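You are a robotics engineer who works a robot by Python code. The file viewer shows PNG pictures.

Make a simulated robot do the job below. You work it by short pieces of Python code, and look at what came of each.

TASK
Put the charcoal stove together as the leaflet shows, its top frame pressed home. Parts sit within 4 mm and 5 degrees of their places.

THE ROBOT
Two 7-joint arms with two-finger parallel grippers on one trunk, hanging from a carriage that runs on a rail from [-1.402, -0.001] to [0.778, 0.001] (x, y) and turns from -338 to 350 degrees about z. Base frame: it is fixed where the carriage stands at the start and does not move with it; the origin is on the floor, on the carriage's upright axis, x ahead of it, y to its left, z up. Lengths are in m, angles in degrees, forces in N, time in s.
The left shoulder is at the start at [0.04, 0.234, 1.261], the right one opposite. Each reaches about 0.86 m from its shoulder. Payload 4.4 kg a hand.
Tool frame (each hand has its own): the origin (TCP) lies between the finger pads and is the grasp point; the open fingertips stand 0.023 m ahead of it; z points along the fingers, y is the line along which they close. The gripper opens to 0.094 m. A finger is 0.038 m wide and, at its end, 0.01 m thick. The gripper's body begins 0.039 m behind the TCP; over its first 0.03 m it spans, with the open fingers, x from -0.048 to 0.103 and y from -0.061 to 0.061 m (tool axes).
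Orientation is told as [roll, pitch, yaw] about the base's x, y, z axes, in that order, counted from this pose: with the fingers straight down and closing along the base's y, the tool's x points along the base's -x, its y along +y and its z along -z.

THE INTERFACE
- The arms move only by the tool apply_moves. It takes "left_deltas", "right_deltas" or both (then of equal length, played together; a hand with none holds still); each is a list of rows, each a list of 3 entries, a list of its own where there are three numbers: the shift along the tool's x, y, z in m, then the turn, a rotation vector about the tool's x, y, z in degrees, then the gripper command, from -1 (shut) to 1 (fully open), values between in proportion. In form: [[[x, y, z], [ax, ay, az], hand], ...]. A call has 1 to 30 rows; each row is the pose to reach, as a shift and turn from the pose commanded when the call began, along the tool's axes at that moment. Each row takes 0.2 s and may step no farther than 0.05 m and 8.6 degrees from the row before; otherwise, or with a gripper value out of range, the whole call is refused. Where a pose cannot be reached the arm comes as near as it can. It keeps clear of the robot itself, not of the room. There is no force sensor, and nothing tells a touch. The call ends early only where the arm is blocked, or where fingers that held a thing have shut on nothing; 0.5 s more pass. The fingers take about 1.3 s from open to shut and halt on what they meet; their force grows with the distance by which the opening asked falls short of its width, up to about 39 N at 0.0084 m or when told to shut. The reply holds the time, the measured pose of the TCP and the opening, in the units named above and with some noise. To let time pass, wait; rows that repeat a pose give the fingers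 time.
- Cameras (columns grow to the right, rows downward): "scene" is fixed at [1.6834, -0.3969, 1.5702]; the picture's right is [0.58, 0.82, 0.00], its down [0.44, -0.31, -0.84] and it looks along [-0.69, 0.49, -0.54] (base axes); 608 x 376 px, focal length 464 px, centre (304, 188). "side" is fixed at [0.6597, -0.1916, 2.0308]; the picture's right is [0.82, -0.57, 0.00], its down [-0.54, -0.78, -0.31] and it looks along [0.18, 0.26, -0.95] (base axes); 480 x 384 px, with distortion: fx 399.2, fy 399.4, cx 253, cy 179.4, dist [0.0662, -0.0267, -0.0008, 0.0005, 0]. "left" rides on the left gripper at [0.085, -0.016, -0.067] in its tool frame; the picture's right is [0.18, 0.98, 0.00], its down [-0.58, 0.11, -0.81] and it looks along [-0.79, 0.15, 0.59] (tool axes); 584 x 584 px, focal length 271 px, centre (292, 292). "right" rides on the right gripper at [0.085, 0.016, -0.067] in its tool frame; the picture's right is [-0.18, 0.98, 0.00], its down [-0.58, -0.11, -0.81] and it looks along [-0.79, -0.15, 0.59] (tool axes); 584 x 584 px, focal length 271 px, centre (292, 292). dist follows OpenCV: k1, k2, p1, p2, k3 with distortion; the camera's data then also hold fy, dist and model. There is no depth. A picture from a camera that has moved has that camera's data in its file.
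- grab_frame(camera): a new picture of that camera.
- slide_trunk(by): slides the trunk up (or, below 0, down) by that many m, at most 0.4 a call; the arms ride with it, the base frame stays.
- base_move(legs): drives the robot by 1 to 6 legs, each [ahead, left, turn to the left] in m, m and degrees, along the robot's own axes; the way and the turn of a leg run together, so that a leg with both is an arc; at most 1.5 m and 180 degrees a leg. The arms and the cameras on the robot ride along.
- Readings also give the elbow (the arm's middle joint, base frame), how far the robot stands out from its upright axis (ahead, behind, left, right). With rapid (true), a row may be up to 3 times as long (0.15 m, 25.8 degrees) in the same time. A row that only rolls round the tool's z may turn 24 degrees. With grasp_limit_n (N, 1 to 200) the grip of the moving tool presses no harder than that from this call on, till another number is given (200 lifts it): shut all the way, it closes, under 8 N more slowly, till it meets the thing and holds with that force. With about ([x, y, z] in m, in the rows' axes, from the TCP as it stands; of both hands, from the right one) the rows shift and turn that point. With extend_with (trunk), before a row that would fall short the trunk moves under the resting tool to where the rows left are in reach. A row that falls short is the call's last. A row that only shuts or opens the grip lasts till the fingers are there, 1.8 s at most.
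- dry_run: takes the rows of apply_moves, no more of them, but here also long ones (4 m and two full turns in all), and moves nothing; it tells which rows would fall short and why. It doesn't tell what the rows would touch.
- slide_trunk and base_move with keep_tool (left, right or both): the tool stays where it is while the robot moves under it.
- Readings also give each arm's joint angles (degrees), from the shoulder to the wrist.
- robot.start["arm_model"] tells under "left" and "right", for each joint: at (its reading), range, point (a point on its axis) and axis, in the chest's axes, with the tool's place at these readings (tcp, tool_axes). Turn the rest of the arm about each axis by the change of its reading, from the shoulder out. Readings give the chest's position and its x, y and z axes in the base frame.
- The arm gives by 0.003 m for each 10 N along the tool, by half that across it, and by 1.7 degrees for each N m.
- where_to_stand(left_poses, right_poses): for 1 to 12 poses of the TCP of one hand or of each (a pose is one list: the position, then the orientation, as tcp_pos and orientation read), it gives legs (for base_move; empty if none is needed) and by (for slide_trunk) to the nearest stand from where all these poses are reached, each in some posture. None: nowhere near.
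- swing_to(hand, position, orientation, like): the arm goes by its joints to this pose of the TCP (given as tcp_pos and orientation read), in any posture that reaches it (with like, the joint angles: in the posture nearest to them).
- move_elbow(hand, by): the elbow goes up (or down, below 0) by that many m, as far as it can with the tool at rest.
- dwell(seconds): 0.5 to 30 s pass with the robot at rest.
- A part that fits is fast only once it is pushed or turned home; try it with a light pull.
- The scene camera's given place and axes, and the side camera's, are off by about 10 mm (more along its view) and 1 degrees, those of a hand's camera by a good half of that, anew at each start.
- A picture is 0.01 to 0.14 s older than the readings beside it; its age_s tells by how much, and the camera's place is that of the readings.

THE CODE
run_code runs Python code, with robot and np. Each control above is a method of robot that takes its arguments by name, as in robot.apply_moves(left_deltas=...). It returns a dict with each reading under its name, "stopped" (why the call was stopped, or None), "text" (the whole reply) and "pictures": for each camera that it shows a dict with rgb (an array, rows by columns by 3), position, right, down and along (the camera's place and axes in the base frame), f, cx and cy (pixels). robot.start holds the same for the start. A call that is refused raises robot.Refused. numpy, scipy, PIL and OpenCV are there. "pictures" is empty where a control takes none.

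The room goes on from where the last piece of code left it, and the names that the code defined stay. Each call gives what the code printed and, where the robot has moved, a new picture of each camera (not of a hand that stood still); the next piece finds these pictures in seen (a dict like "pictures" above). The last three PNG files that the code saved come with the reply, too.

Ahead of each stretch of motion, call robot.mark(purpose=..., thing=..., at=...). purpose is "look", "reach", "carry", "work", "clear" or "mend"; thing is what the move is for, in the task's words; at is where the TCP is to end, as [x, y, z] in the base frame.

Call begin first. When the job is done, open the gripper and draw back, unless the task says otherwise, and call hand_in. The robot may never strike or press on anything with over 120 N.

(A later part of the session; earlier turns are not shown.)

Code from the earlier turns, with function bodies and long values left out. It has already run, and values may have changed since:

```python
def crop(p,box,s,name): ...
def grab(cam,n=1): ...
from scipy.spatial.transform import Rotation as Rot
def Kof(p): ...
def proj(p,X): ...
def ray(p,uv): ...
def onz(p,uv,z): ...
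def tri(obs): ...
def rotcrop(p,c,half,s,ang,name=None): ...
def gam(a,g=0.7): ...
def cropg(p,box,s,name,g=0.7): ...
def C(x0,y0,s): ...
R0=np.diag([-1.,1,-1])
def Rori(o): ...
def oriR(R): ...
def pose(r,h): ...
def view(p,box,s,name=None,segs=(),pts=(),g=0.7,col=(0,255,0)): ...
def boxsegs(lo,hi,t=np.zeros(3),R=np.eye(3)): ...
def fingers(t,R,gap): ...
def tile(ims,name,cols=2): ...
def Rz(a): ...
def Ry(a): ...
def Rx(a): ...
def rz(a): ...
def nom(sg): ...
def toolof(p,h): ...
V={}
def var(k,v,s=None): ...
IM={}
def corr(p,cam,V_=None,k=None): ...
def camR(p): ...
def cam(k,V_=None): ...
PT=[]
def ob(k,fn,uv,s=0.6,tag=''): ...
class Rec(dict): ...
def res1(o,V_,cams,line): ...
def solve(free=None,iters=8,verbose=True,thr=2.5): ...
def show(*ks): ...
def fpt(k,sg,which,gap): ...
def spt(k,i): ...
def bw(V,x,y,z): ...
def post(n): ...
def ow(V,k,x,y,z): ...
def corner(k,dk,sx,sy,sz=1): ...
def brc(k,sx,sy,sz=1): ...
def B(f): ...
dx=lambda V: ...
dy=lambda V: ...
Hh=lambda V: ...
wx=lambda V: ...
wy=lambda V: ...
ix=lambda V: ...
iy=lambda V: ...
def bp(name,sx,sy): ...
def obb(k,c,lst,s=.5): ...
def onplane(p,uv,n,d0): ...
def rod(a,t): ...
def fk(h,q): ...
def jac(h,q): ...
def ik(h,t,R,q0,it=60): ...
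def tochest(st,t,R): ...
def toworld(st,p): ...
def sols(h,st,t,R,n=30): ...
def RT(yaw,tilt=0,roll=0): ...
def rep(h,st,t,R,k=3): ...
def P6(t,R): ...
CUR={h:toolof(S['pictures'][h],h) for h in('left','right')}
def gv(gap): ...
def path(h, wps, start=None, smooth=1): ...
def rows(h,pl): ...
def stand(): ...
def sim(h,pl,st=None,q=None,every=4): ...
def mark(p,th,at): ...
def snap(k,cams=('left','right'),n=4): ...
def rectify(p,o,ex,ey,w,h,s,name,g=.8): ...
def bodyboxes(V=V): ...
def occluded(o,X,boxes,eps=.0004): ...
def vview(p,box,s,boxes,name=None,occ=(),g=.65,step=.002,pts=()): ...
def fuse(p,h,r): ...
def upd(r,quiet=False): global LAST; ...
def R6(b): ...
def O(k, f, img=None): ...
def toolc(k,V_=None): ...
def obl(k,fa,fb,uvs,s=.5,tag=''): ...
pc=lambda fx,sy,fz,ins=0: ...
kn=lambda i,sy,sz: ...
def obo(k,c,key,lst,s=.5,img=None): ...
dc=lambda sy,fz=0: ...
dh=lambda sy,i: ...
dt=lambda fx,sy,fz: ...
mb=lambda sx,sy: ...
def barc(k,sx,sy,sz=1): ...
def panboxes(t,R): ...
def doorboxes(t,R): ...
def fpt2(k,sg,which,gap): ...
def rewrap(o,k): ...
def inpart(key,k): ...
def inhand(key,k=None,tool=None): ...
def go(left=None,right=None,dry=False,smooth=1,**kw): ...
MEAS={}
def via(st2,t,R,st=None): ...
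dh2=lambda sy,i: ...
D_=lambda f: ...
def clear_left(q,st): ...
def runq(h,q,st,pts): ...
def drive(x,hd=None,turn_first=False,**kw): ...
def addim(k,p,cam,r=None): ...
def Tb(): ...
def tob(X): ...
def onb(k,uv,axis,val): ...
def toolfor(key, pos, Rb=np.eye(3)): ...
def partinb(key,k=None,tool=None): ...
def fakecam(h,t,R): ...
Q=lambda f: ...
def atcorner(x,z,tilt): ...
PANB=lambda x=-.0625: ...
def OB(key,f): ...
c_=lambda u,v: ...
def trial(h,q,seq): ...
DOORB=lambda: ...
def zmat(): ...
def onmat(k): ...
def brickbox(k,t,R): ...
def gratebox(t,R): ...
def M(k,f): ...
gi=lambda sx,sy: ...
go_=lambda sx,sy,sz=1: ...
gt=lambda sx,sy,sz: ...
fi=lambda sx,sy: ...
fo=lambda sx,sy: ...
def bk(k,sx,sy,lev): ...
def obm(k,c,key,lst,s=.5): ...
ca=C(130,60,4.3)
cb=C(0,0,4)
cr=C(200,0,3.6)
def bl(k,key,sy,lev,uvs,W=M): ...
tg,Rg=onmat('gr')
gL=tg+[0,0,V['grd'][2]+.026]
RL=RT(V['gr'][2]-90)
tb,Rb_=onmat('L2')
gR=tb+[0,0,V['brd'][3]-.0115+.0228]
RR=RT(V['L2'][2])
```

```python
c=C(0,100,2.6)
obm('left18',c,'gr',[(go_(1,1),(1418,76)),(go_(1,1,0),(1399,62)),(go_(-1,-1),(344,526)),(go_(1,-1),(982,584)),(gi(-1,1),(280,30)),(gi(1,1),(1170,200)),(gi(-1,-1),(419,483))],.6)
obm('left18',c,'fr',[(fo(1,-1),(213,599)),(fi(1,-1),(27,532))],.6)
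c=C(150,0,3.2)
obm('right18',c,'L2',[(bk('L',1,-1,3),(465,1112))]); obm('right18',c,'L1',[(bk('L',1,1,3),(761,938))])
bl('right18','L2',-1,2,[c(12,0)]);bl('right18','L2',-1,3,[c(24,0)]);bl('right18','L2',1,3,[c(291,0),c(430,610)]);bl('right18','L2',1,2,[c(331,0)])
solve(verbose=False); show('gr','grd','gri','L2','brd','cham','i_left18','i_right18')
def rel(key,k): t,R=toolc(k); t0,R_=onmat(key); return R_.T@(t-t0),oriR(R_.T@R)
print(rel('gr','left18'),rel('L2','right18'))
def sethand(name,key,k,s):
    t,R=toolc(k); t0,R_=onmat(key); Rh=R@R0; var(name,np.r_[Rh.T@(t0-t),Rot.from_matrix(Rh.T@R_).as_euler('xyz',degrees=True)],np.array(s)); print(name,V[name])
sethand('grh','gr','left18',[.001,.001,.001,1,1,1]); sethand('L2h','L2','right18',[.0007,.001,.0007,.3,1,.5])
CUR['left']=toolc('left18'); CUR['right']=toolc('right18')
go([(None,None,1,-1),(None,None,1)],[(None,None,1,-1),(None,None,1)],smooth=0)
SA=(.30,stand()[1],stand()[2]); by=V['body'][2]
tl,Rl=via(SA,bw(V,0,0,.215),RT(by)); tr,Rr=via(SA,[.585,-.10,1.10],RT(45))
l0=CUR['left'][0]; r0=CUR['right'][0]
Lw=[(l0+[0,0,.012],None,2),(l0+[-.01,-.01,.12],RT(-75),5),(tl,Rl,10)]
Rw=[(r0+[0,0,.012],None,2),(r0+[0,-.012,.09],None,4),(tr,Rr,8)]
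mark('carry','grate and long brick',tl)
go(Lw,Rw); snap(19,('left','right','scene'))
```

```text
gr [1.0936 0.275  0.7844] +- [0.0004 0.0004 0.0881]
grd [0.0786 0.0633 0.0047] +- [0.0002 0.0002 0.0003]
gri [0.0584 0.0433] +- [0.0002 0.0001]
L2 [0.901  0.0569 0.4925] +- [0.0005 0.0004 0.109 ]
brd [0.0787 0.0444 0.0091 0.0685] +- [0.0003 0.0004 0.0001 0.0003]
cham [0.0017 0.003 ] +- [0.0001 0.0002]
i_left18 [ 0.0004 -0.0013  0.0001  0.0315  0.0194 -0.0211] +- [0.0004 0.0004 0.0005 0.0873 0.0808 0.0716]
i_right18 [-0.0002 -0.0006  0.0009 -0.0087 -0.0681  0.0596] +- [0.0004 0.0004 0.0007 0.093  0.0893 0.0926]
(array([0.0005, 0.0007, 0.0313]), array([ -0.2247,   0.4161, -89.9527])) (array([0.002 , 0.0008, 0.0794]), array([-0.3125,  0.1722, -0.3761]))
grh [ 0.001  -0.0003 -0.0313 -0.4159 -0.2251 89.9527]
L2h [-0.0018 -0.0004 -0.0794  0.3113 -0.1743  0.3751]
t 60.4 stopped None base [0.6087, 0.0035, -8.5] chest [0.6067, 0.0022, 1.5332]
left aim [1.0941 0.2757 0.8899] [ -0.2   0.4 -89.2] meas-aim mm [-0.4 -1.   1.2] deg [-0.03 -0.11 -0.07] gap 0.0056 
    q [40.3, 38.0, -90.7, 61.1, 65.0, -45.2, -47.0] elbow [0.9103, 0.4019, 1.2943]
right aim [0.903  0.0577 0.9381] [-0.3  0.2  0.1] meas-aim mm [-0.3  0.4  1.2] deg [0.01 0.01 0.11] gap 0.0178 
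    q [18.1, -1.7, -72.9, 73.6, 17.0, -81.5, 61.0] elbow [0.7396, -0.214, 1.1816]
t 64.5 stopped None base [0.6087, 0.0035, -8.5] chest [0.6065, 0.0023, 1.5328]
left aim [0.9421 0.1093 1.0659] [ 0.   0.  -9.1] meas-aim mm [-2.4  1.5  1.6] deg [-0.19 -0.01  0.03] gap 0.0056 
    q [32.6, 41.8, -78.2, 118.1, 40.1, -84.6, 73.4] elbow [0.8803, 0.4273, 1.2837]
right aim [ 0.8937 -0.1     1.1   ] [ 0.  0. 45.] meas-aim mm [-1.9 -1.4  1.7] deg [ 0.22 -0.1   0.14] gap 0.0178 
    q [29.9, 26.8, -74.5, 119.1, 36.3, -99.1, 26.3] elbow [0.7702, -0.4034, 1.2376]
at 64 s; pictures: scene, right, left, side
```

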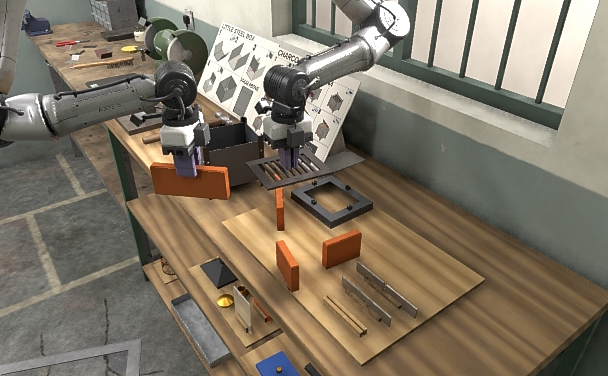

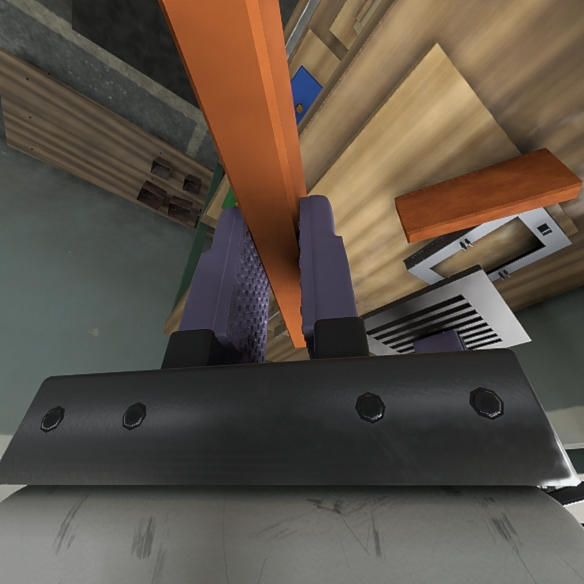

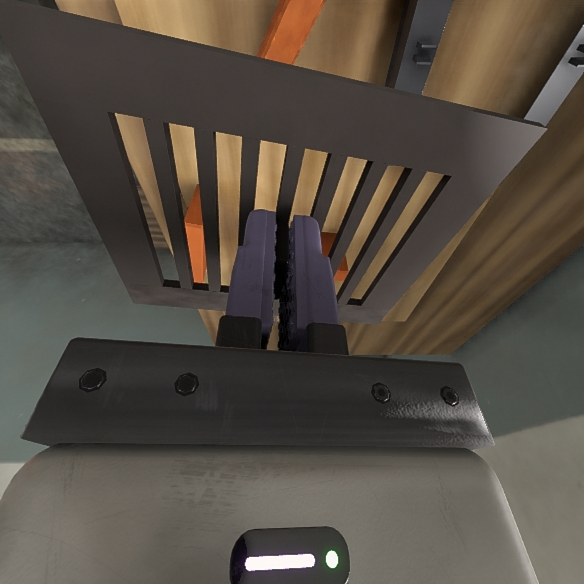

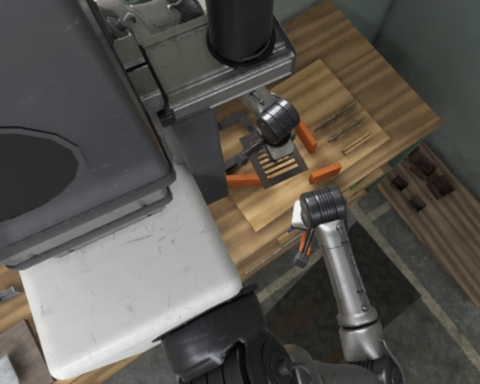

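```python
mark('carry','grate',bw(V,0,0,.115))
drive(.30); snap(20,('left','right','scene'))
GB=lambda k='left20',tool=None:gratebox(*inhand('grh',k,tool))
vview(cam('left20'),(0,0,584,350),2.7,bodyboxes()+GB(),'a.png',step=.005,g=.5)
u,v=proj(cam('right20'),bw(V,0,0,.12))[0].astype(int); print(u,v)
vview(cam('right20'),(300,90,584,350),5,bodyboxes()+GB(),'b.png',step=.005,g=.5)
vview(cam('scene20'),(95,70,285,210),7,bodyboxes()+GB()+brickbox('L',*inhand('L2h','right20')),'c.png',step=.006,g=.6)
```

```text
left [0.6297 0.1087 1.0661] [-0.21  0.02 -9.04] read [0.6302, 0.1094, 1.0663] gap 0.0056 
    q [32.5, 41.7, -78.2, 118.1, 40.0, -84.5, 73.4] elbow [0.5705, 0.4265, 1.2844]
right [ 0.5827 -0.1015  1.1011] [ 0.08 -0.2  45.22] read [0.5828, -0.101, 1.101] gap 0.0178 
    q [29.9, 26.8, -74.6, 119.0, 36.2, -99.1, 26.3] elbow [0.4633, -0.4065, 1.2323]
t 66.4 stopped None base [0.3033, 0.0005, -8.4] chest [0.2972, 0.0003, 1.5321]
414 281
at 66 s; pictures: scene, right, left, side, a.png, b.png, c.png
```

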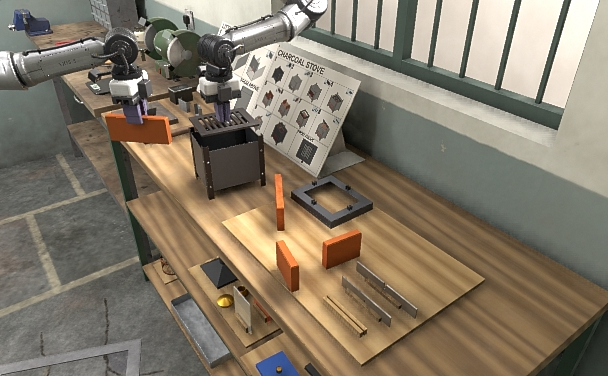

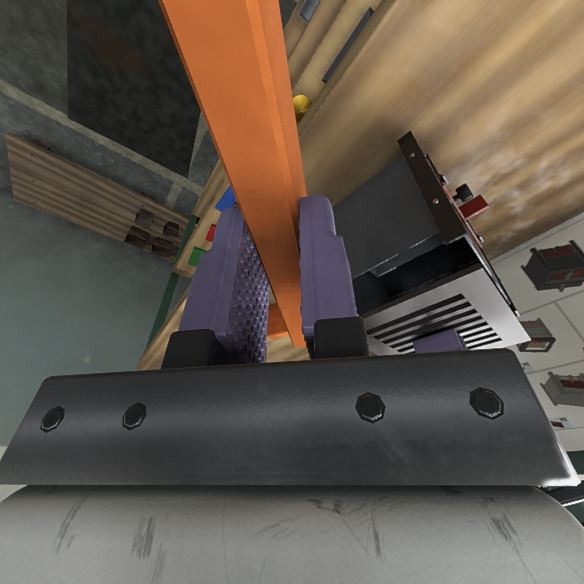

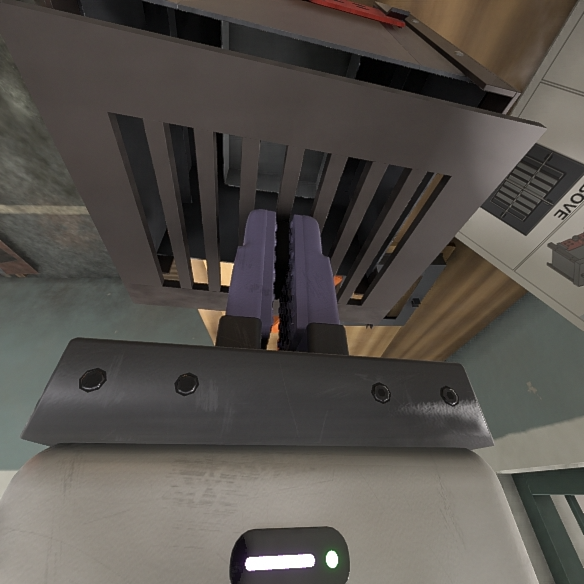

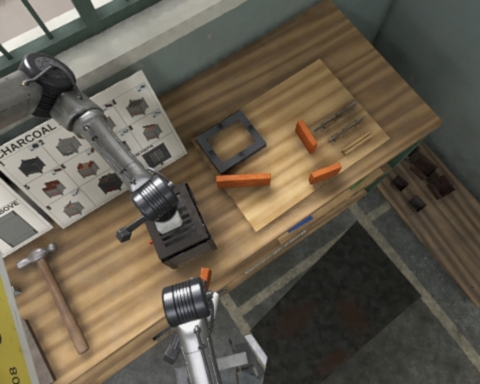

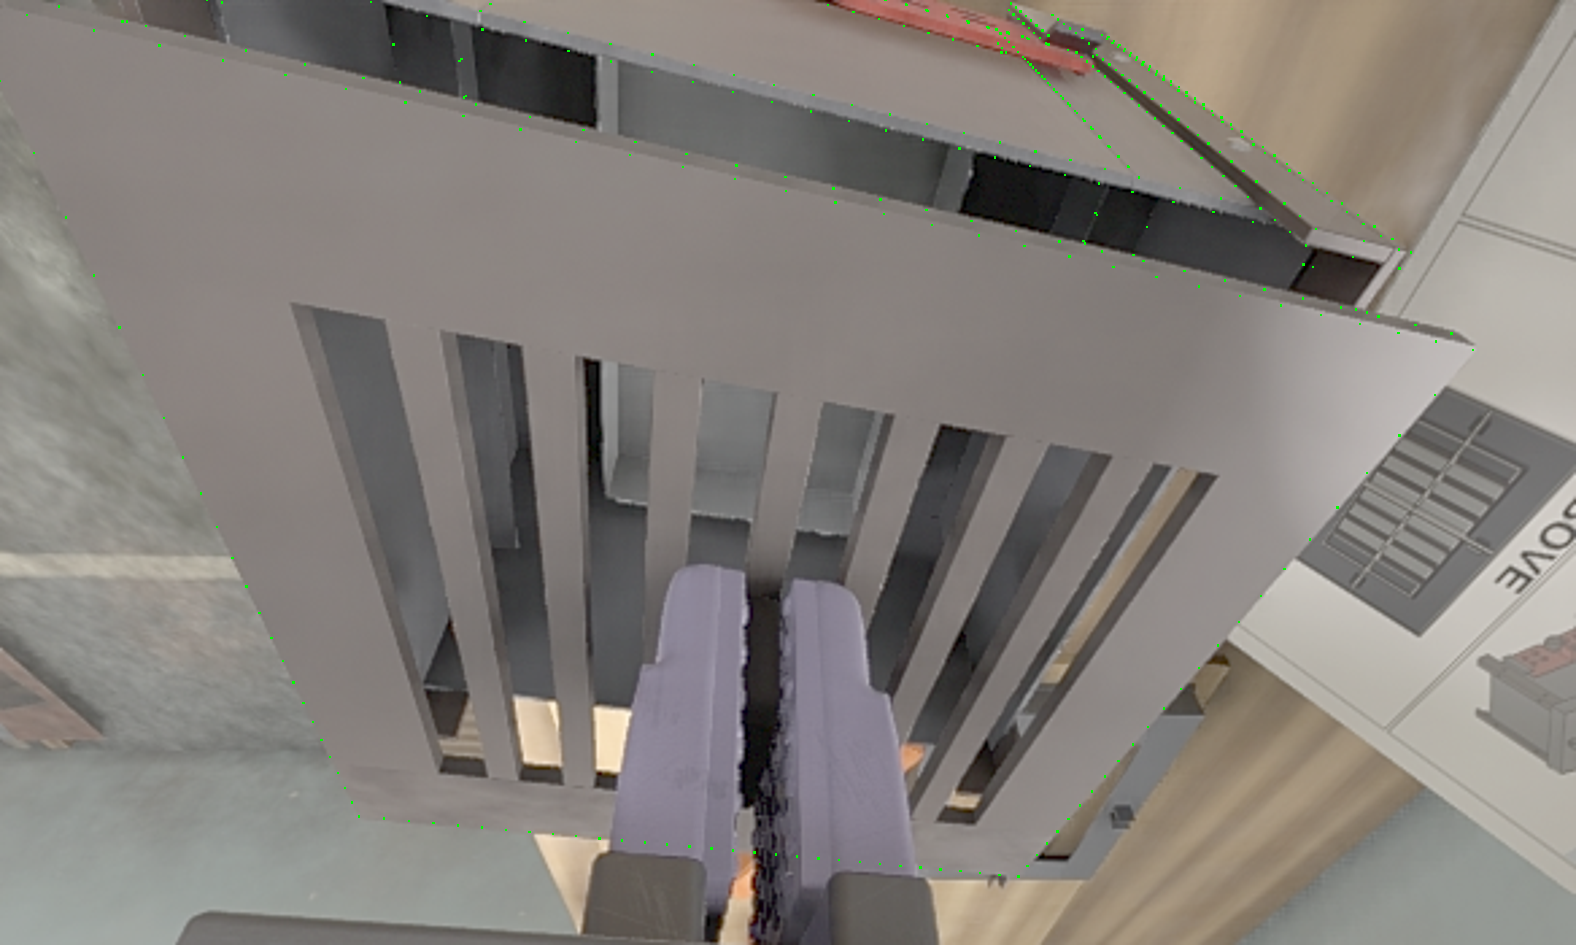

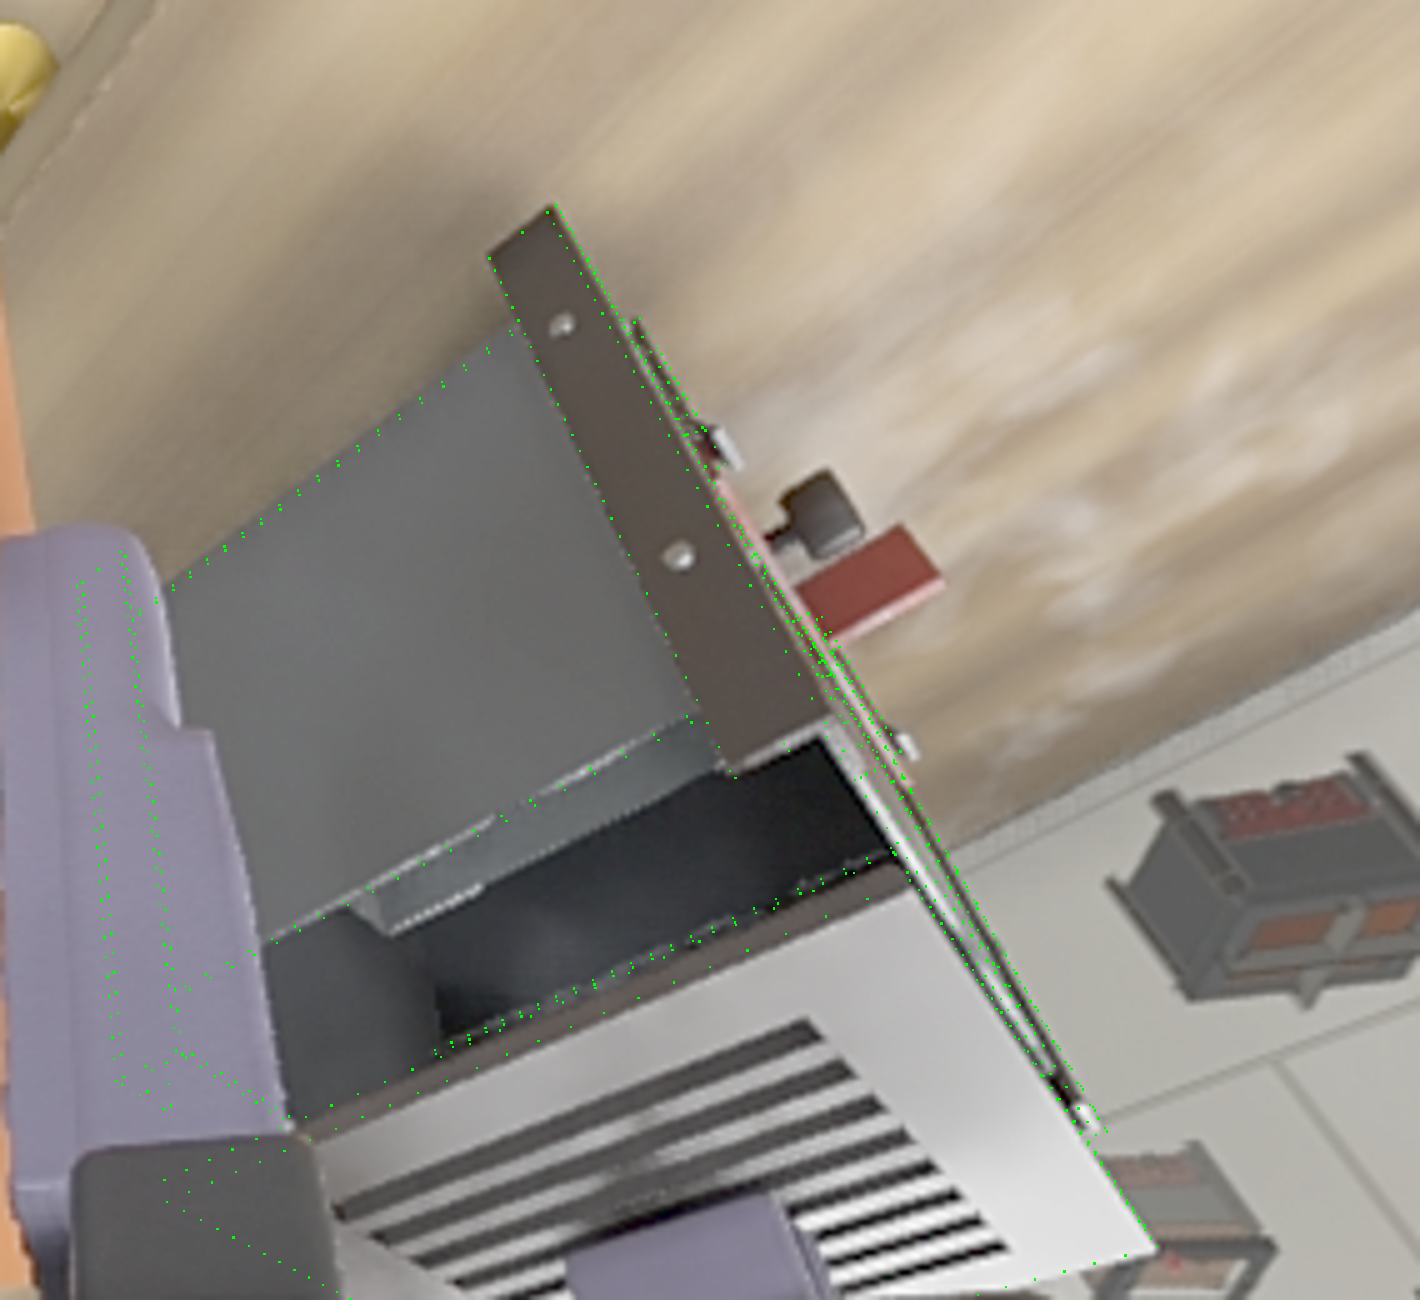

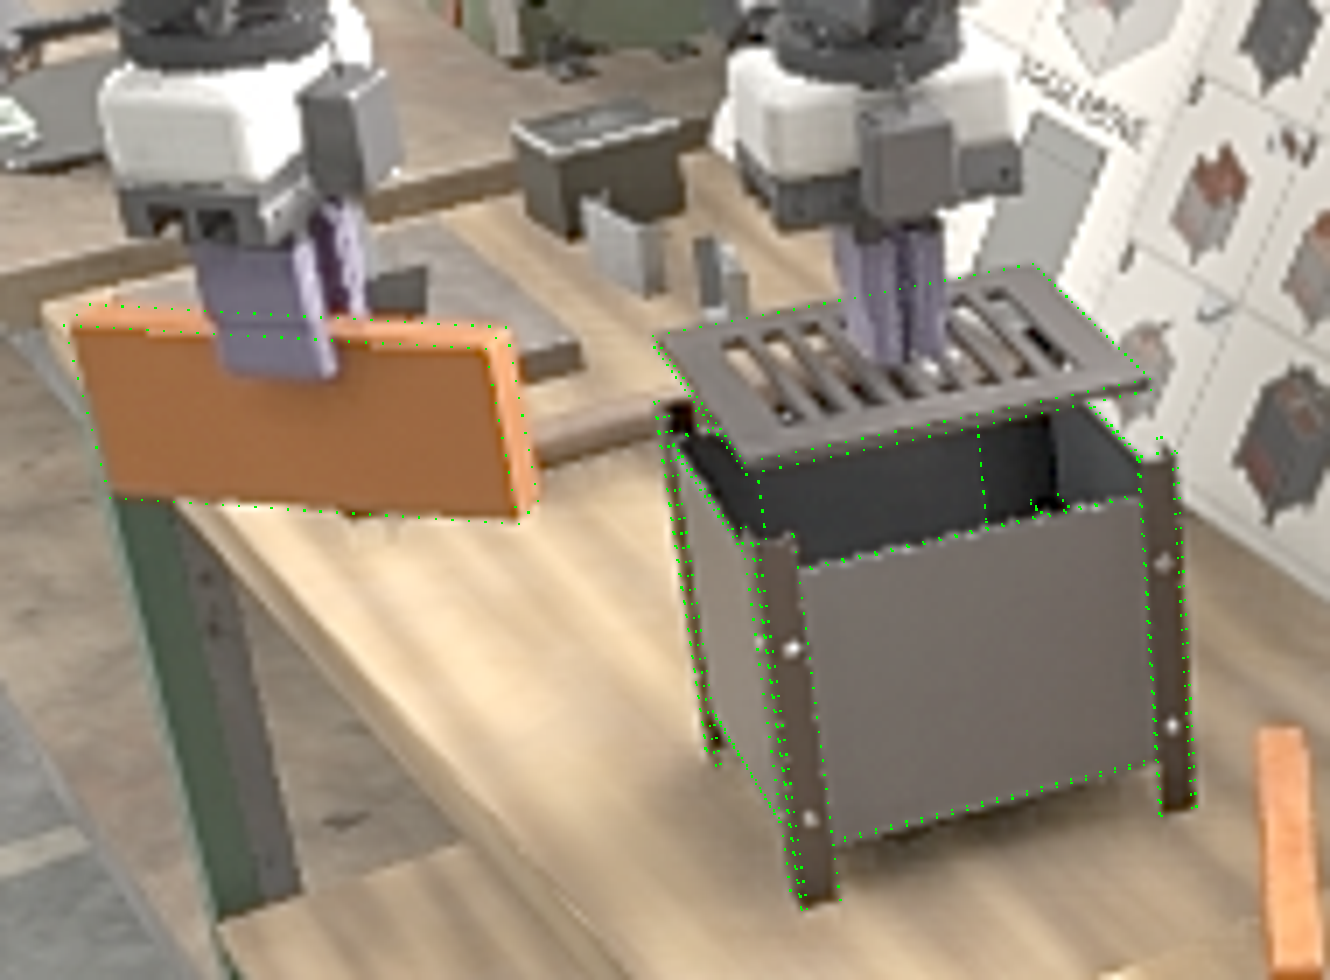

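```python
c=C(0,0,2.7)
obo('left20',c,'grh',[(go_(1,1),(1477,346)),(go_(1,1,0),(1453,330)),(go_(-1,-1),(357,819)),(go_(1,-1),(1024,878)),(gi(-1,1),(291,302)),(gi(1,1),(1219,475)),(gi(-1,-1),(438,773)),(gi(1,-1),(977,825))],.5,'left20')
obb('left20',c,[('pt',-1,1,(1410,248)),('pty',-1,1,(1312,228)),('rx1',-1,1,(1239,144)),('rx0',-1,1,(1122,57)),('seam',-1,-1,(481,8)),('it',1,-1,(424,686)),('lf',1,-1,(519,548))],.6)
obl('left20',bp('it',-1,-1),bp('it',-1,1),[c(478,25),c(800,108),c(1100,181)],.7)
c=C(300,90,5)
obb('right20',c,[('pb',-1,-1,(552,202)),('pbx',-1,-1,(485,256)),('ry0',-1,-1,(562,324)),('ry1',-1,-1,(679,555)),('pt',-1,-1,(832,713)),('ptx',-1,-1,(728,767))])
obo('right20',c,'grh',[(go_(-1,1),(910,886)),(go_(-1,1,0),(897,860)),(go_(1,1),(1157,1250)),(gi(-1,1),(808,1017)),(gi(1,1),(1010,1251)),(gi(-1,-1),(330,1210))],.5,'left20')
solve(thr=3.2); show('body','bdim','post','wall','ledge','grd','grh','i_left20')
print(partinb('grh','left20'))
CUR['left']=toolc('left20'); R90=rz(90)
Lw=[(*toolfor('grh',[0,0,.170],R90),2),(*toolfor('grh',[0,0,.149],R90),3)]
go(Lw); snap(21,('left','right'))
vview(cam('left21'),(0,0,584,350),2.7,bodyboxes()+GB('left21'),'a.png',step=.005,g=.5)
p=dict(cam('right20')); p['rgb']=IM['right21']['rgb']
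vview(p,(340,190,540,350),7,bodyboxes()+GB(tool=CUR['left']),'b.png',step=.005,g=.5)
```

```text
rms 0.75 1170
  big left10 ob-1,-1 [ 1.7 -0.5]
  big right11 gto-1,-1 [ 1.5 -0.7]
  big right20 grh#5 [-2.  -0.2]
body [ 0.6336  0.1093 -9.0623] +- [0.0003 0.0003 0.0516]
bdim [0.0682 0.0832 0.1599] +- [0.0001 0.0001 0.0002]
post [0.0154 0.0019] +- [0.0001 0.0001]
wall [0.0017 0.1445 0.0265] +- [0.0002 0.0003 0.0003]
ledge [0.0832 0.0119] +- [0.0005 0.0003]
grd [0.0785 0.0631 0.0049] +- [0.0002 0.0002 0.0002]
grh [ 0.0005 -0.     -0.0309 -0.7496  0.0379 89.9886] +- [0.0003 0.0001 0.0004 0.1374 0.1303 0.0857]
i_left20 [ 0.0001  0.0008 -0.0004  0.0096 -0.0023  0.0022] +- [0.0004 0.0003 0.0003 0.0776 0.0756 0.0707]
(array([-0.0031, -0.0011,  0.1852]), array([-0.7232,  0.2481, 90.0123]))
t 67.9 stopped None base [0.3034, 0.0005, -8.4] chest [0.2992, 0.0008, 1.532]
left aim [0.6335 0.1093 1.0307] [ 0.   0.7 -9.1] meas-aim mm [0.6 1.  0.4] deg [ 0.   -0.31  0.13] gap 0.0056 
    q [30.7, 40.1, -79.0, 111.9, 38.3, -80.5, 71.2] elbow [0.5626, 0.4202, 1.2731]
at 68 s; pictures: scene, left, side, a.png, b.png
```

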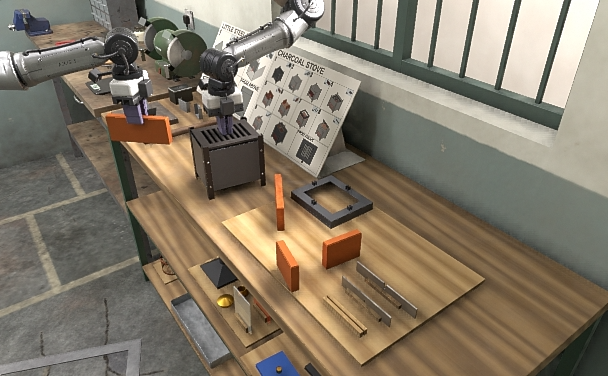

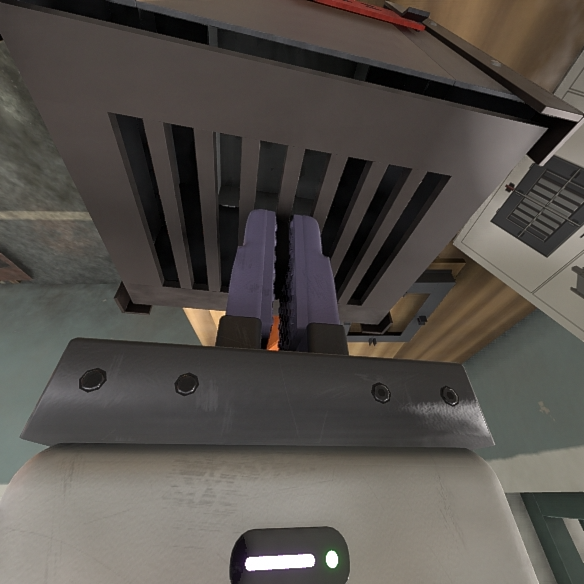

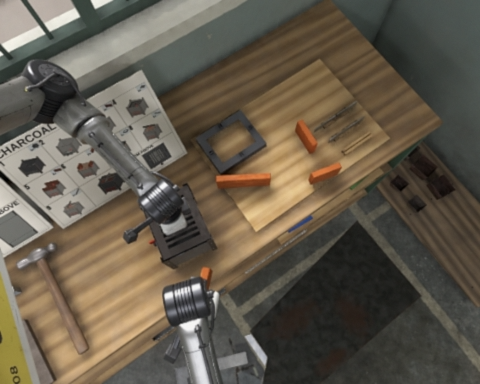

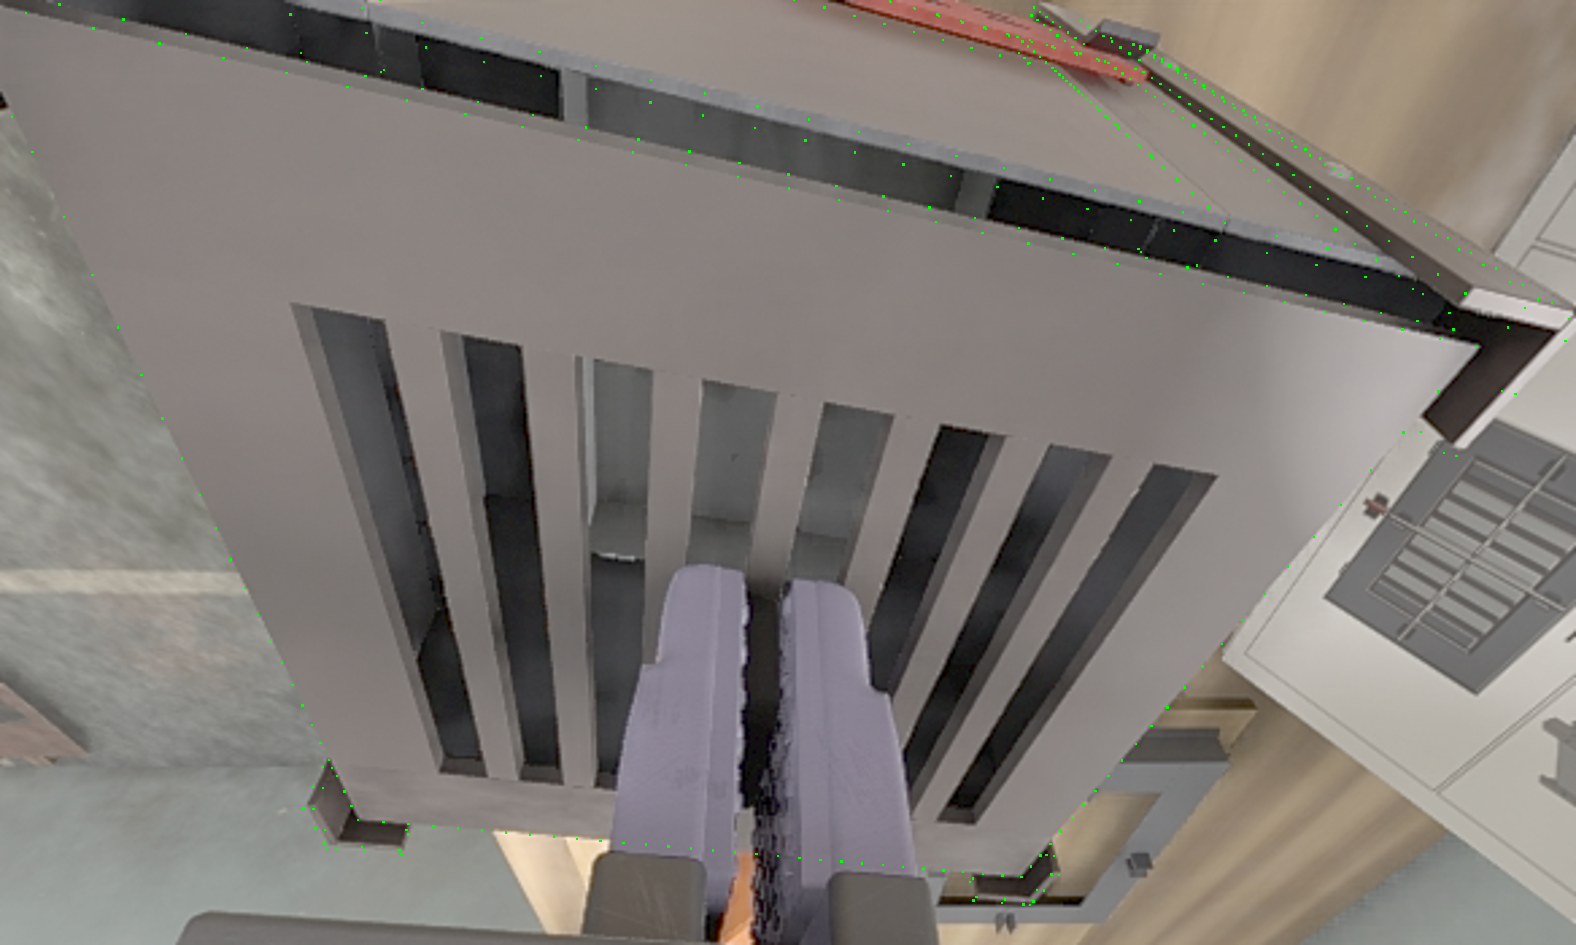

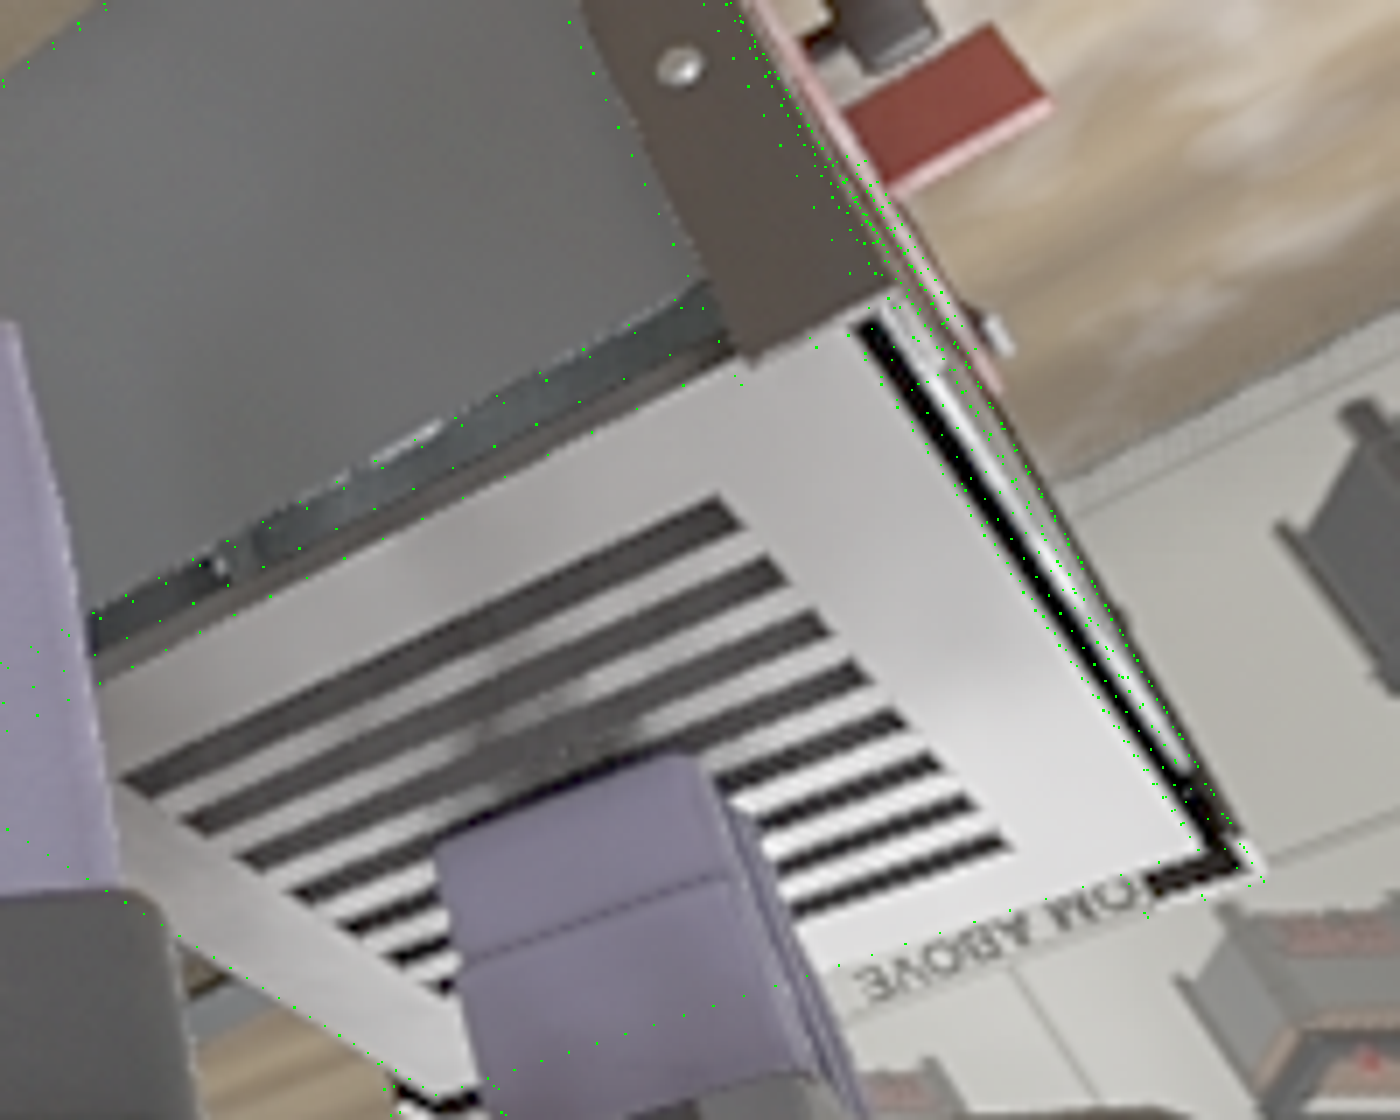

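```python
c=C(0,0,2.7)
obb('left21',c,[('pty',-1,1,(1472,287)),('ptx',-1,1,(1466,449)),('seam',-1,1,(1230,219)),('pt',1,-1,(333,845)),('ptx',1,-1,(307,803)),('pty',1,-1,(404,850)),('pt',1,1,(1036,902)),('pty',1,1,(974,899)),('ptx',1,1,(1060,867)),('rx1',-1,1,(1338,169))],.6)
ob('left21',B(lambda V:(-ix(V),-V['open'][0],V['wall'][1])),c(369,20),.7,'seami')
obl('left21',bp('it',-1,-1),bp('it',-1,1),[c(560,66),c(1000,174),c(1222,234)],.6)
solve(verbose=False); show('bdim','post','wall','grd','grh','i_left21')
t,e=partinb('grh','left21'); print(t,e,ix(V),iy(V))
assert abs(t[:2]).max()<.002
CUR['left']=toolc('left21')
Lw=[(*toolfor('grh',[0,0,.147],R90),1),(*toolfor('grh',[0,0,.138],R90),2),(*toolfor('grh',[0,0,.090],R90),5),(*toolfor('grh',[0,0,.0835],R90),2)]
go(Lw); snap(22,('left','right'))
vview(cam('left22'),(0,0,584,400),2.7,bodyboxes()+GB('left22'),'a.png',step=.005,g=.5)
```

```text
bdim [0.0683 0.0831 0.1599] +- [0.0001 0.0001 0.0002]
post [0.0154 0.002 ] +- [0.0001 0.0001]
wall [0.0015 0.1444 0.0264] +- [0.0001 0.0003 0.0003]
grd [0.0785 0.0631 0.0049] +- [0.0002 0.0002 0.0002]
grh [ 0.0005 -0.     -0.0309 -0.766   0.0389 89.9939] +- [0.0003 0.0001 0.0004 0.1368 0.1301 0.0851]
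i_left21 [-0.0005  0.0006  0.0001 -0.0801 -0.0302 -0.029 ] +- [0.0003 0.0003 0.0003 0.0806 0.075  0.065 ]
[0.0013 0.0006 0.1499] [-0.4054 -0.023  90.1236] 0.06475391839428568 0.07963059957132679
t 70.4 stopped None base [0.3034, 0.0005, -8.4] chest [0.2993, 0.0009, 1.5321]
left aim [0.6335 0.1093 0.9652] [ 0.   0.8 -9.1] meas-aim mm [-0.8 -0.6  1. ] deg [-0.15 -0.18  0.22] gap 0.0056 
    q [27.2, 36.4, -80.0, 100.6, 35.2, -72.7, 67.9] elbow [0.5478, 0.4001, 1.2549]
at 70 s; pictures: scene, left, side, a.png
```

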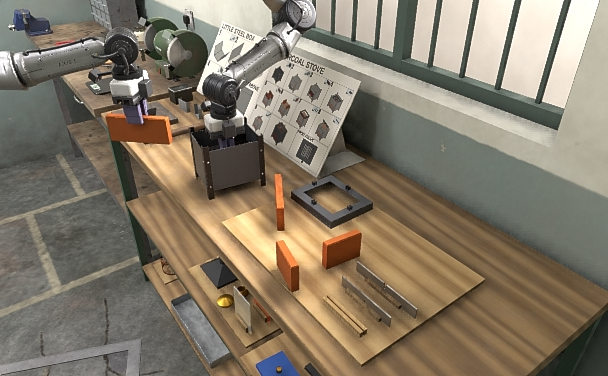

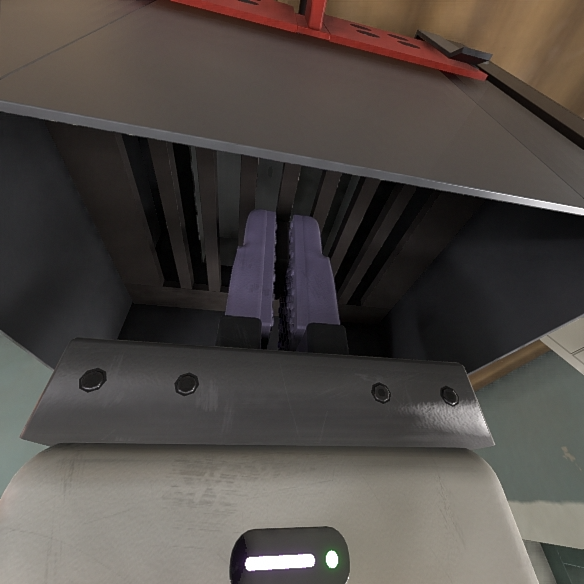

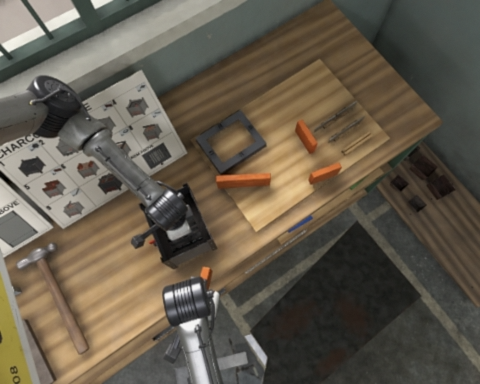

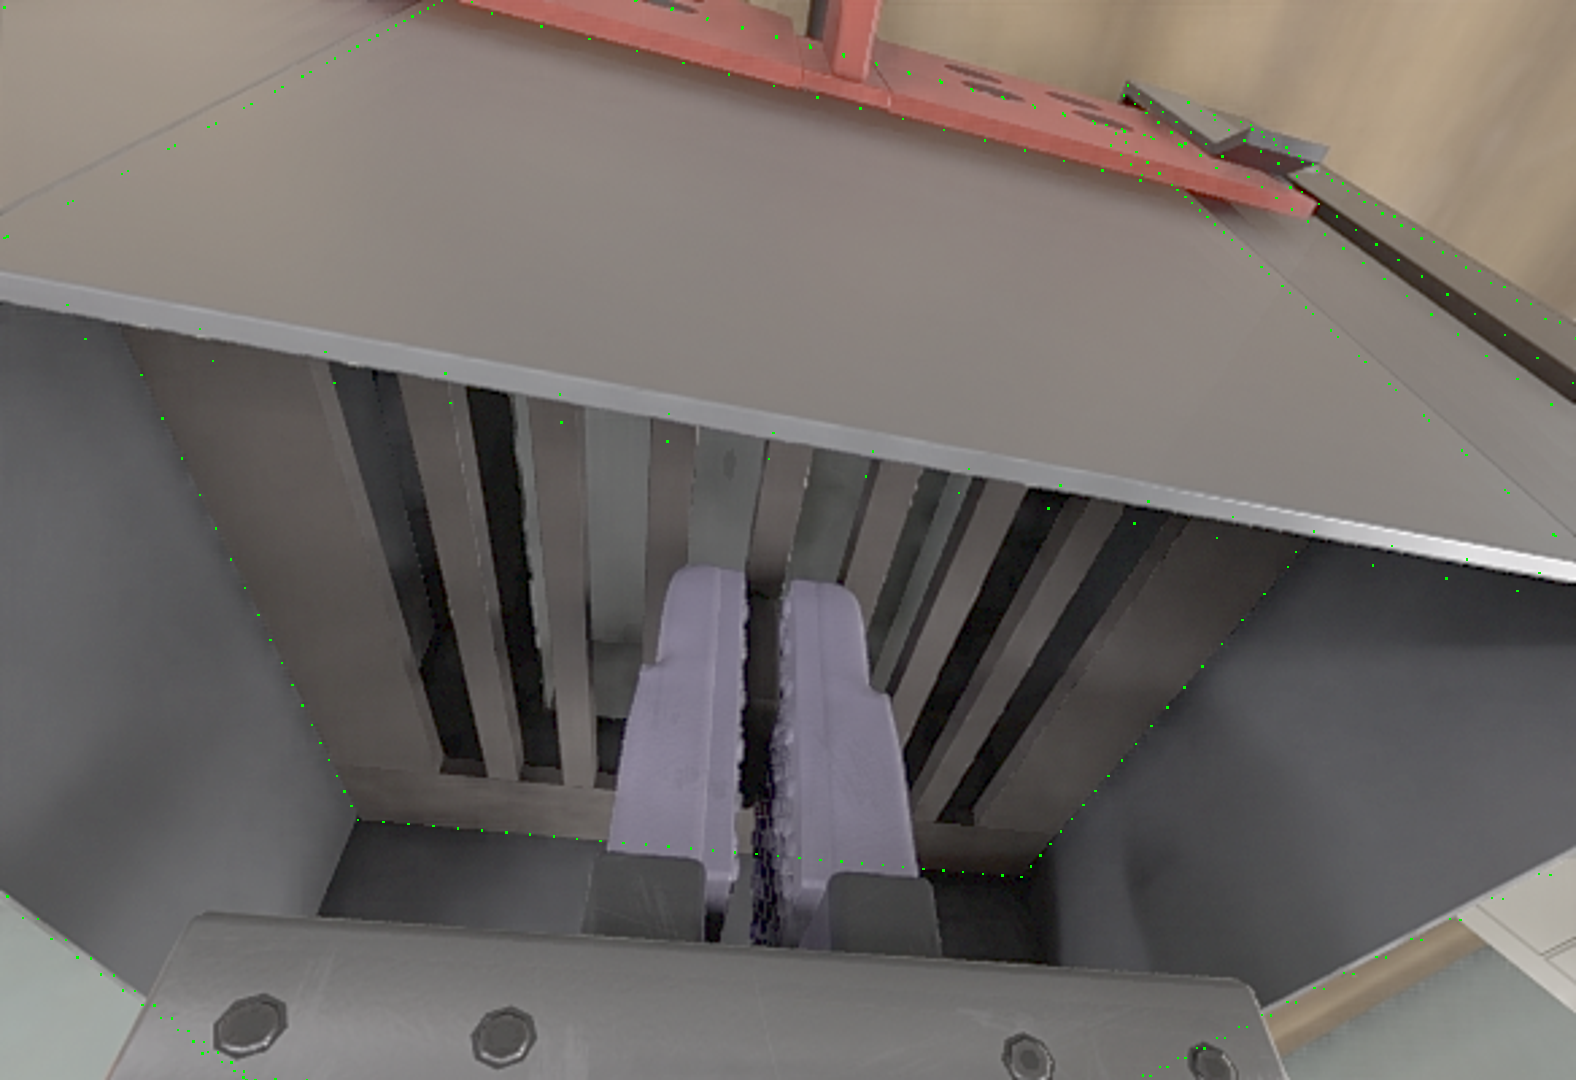

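```python
mark('clear','grate',bw(V,0,0,.21))
go([(CUR['left'][0]+[0,0,-.0006],None,1),(None,None,1,gv(.034))],smooth=0)
snap(23,('left',))
CUR['right']=MEAS['right']
t1,_=onmat('L1')
Lw=[(bw(V,0,0,.20),RT(by),3),(bw(V,.10,.02,.215),RT(-18),3,gv(.04)),(t1+[-.01,0,.175],RT(V['L1'][2]),4),(t1+[0,0,.14],None,2)]
Rw=[(None,None,5),(*toolfor('L2h',[-.052,-.01,.176],R90),7),(*toolfor('L2h',[-.052,0,.166],R90),2)]
go(Lw,Rw,dry=True)
mark('carry','long brick',Rw[-1][0])
go(Lw,Rw); snap(24,('left','right','scene'))
def bricksegs(k,t,R):
    o=[]
    P=lambda sx,sy,l:t+R@np.array(bk(k,sx,sy,l)(V))
    ring=[(-1,0),(-1,1),(-1,2),(-1,3),(1,3),(1,2),(1,1),(1,0)]
    for a,b in zip(ring,ring[1:]+ring[:1]): o+=[(P(-1,*a),P(1,*a)),(P(1,*a),P(1,*b)),(P(-1,*a),P(-1,*b))]
    return o
GRB=lambda:gratebox(bw(V,0,0,.0833),Tb()[1]@R90)
vview(cam('right24'),(0,0,500,370),3,bodyboxes()+GRB()+brickbox('L',*inhand('L2h','right24')),'a.png',step=.004,g=.5)
vview(cam('scene24'),(175,80,285,210),9,bodyboxes()+brickbox('L',*inhand('L2h','right24')),'b.png',step=.006,g=.6)
view(cam('left24'),(150,0,450,370),3,'c.png',segs=bricksegs('L',*onmat('L1')))
```

```text
t 71.5 stopped None base [0.3034, 0.0005, -8.4] chest [0.2995, 0.0009, 1.532]
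left aim [0.6335 0.1093 0.9646] [ 0.   0.8 -9.1] meas-aim mm [ 0.3  0.  -1.2] deg [ 0.21  0.12 -0.18] gap 0.0338 
    q [27.3, 36.1, -80.2, 100.0, 35.5, -72.6, 67.3] elbow [0.5504, 0.4028, 1.2499]
left 15 max step 0.034 3.2
   left 3 True [0.651 0.11  1.053] [ 32.  41. -77. 114.  40. -83.  69.] [0.58 0.42 1.28]
   left 7 True [0.778 0.121 1.054] [ 43.  37. -76.  95.  52. -77.  43.] [0.63 0.4  1.31]
   left 11 True [0.857 0.133 1.007] [ 46.  30. -77.  71.  57. -69.  20.] [0.65 0.35 1.3 ]
   left 14 True [0.859 0.133 0.999] [ 46.  29. -77.  68.  57. -68.  19.] [0.65 0.34 1.3 ]
right 15 max step 0.03 5.1
   right 3 True [ 0.584 -0.101  1.102] [ 30.  27. -75. 120.  36. -99.  27.] [ 0.47 -0.4   1.23]
   right 7 True [ 0.583 -0.025  1.103] [  33.   16.  -80.  114.   36. -101.   21.] [ 0.5  -0.34  1.22]
   right 11 True [0.58  0.095 1.106] [  37.   -2.  -87.   99.   37. -100.    8.] [ 0.54 -0.23  1.23]
   right 14 True [0.582 0.12  1.096] [ 37.  -6. -89.  93.  37. -98.   5.] [ 0.54 -0.2   1.24]
every row is in reach
t 75.1 stopped None base [0.3034, 0.0005, -8.4] chest [0.2994, 0.0008, 1.532]
left aim [0.8591 0.1335 0.9986] [  0.    0.  -30.8] meas-aim mm [ 1.1 -0.2 -1.8] deg [ 0.13  0.37 -0.22] gap 0.04 
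    q [46.1, 27.6, -76.2, 65.8, 57.3, -68.0, 17.1] elbow [0.6477, 0.331, 1.2969]
right aim [0.5818 0.1196 1.0962] [-0.3  0.2 80.6] meas-aim mm [ 0.   0.  -0.3] deg [-0.02 -0.1  -0.02] gap 0.0178 
    q [36.9, -5.5, -88.1, 92.9, 36.8, -98.1, 4.7] elbow [0.5366, -0.2045, 1.2367]
at 75 s; pictures: scene, right, left, side, a.png, b.png, c.png
```

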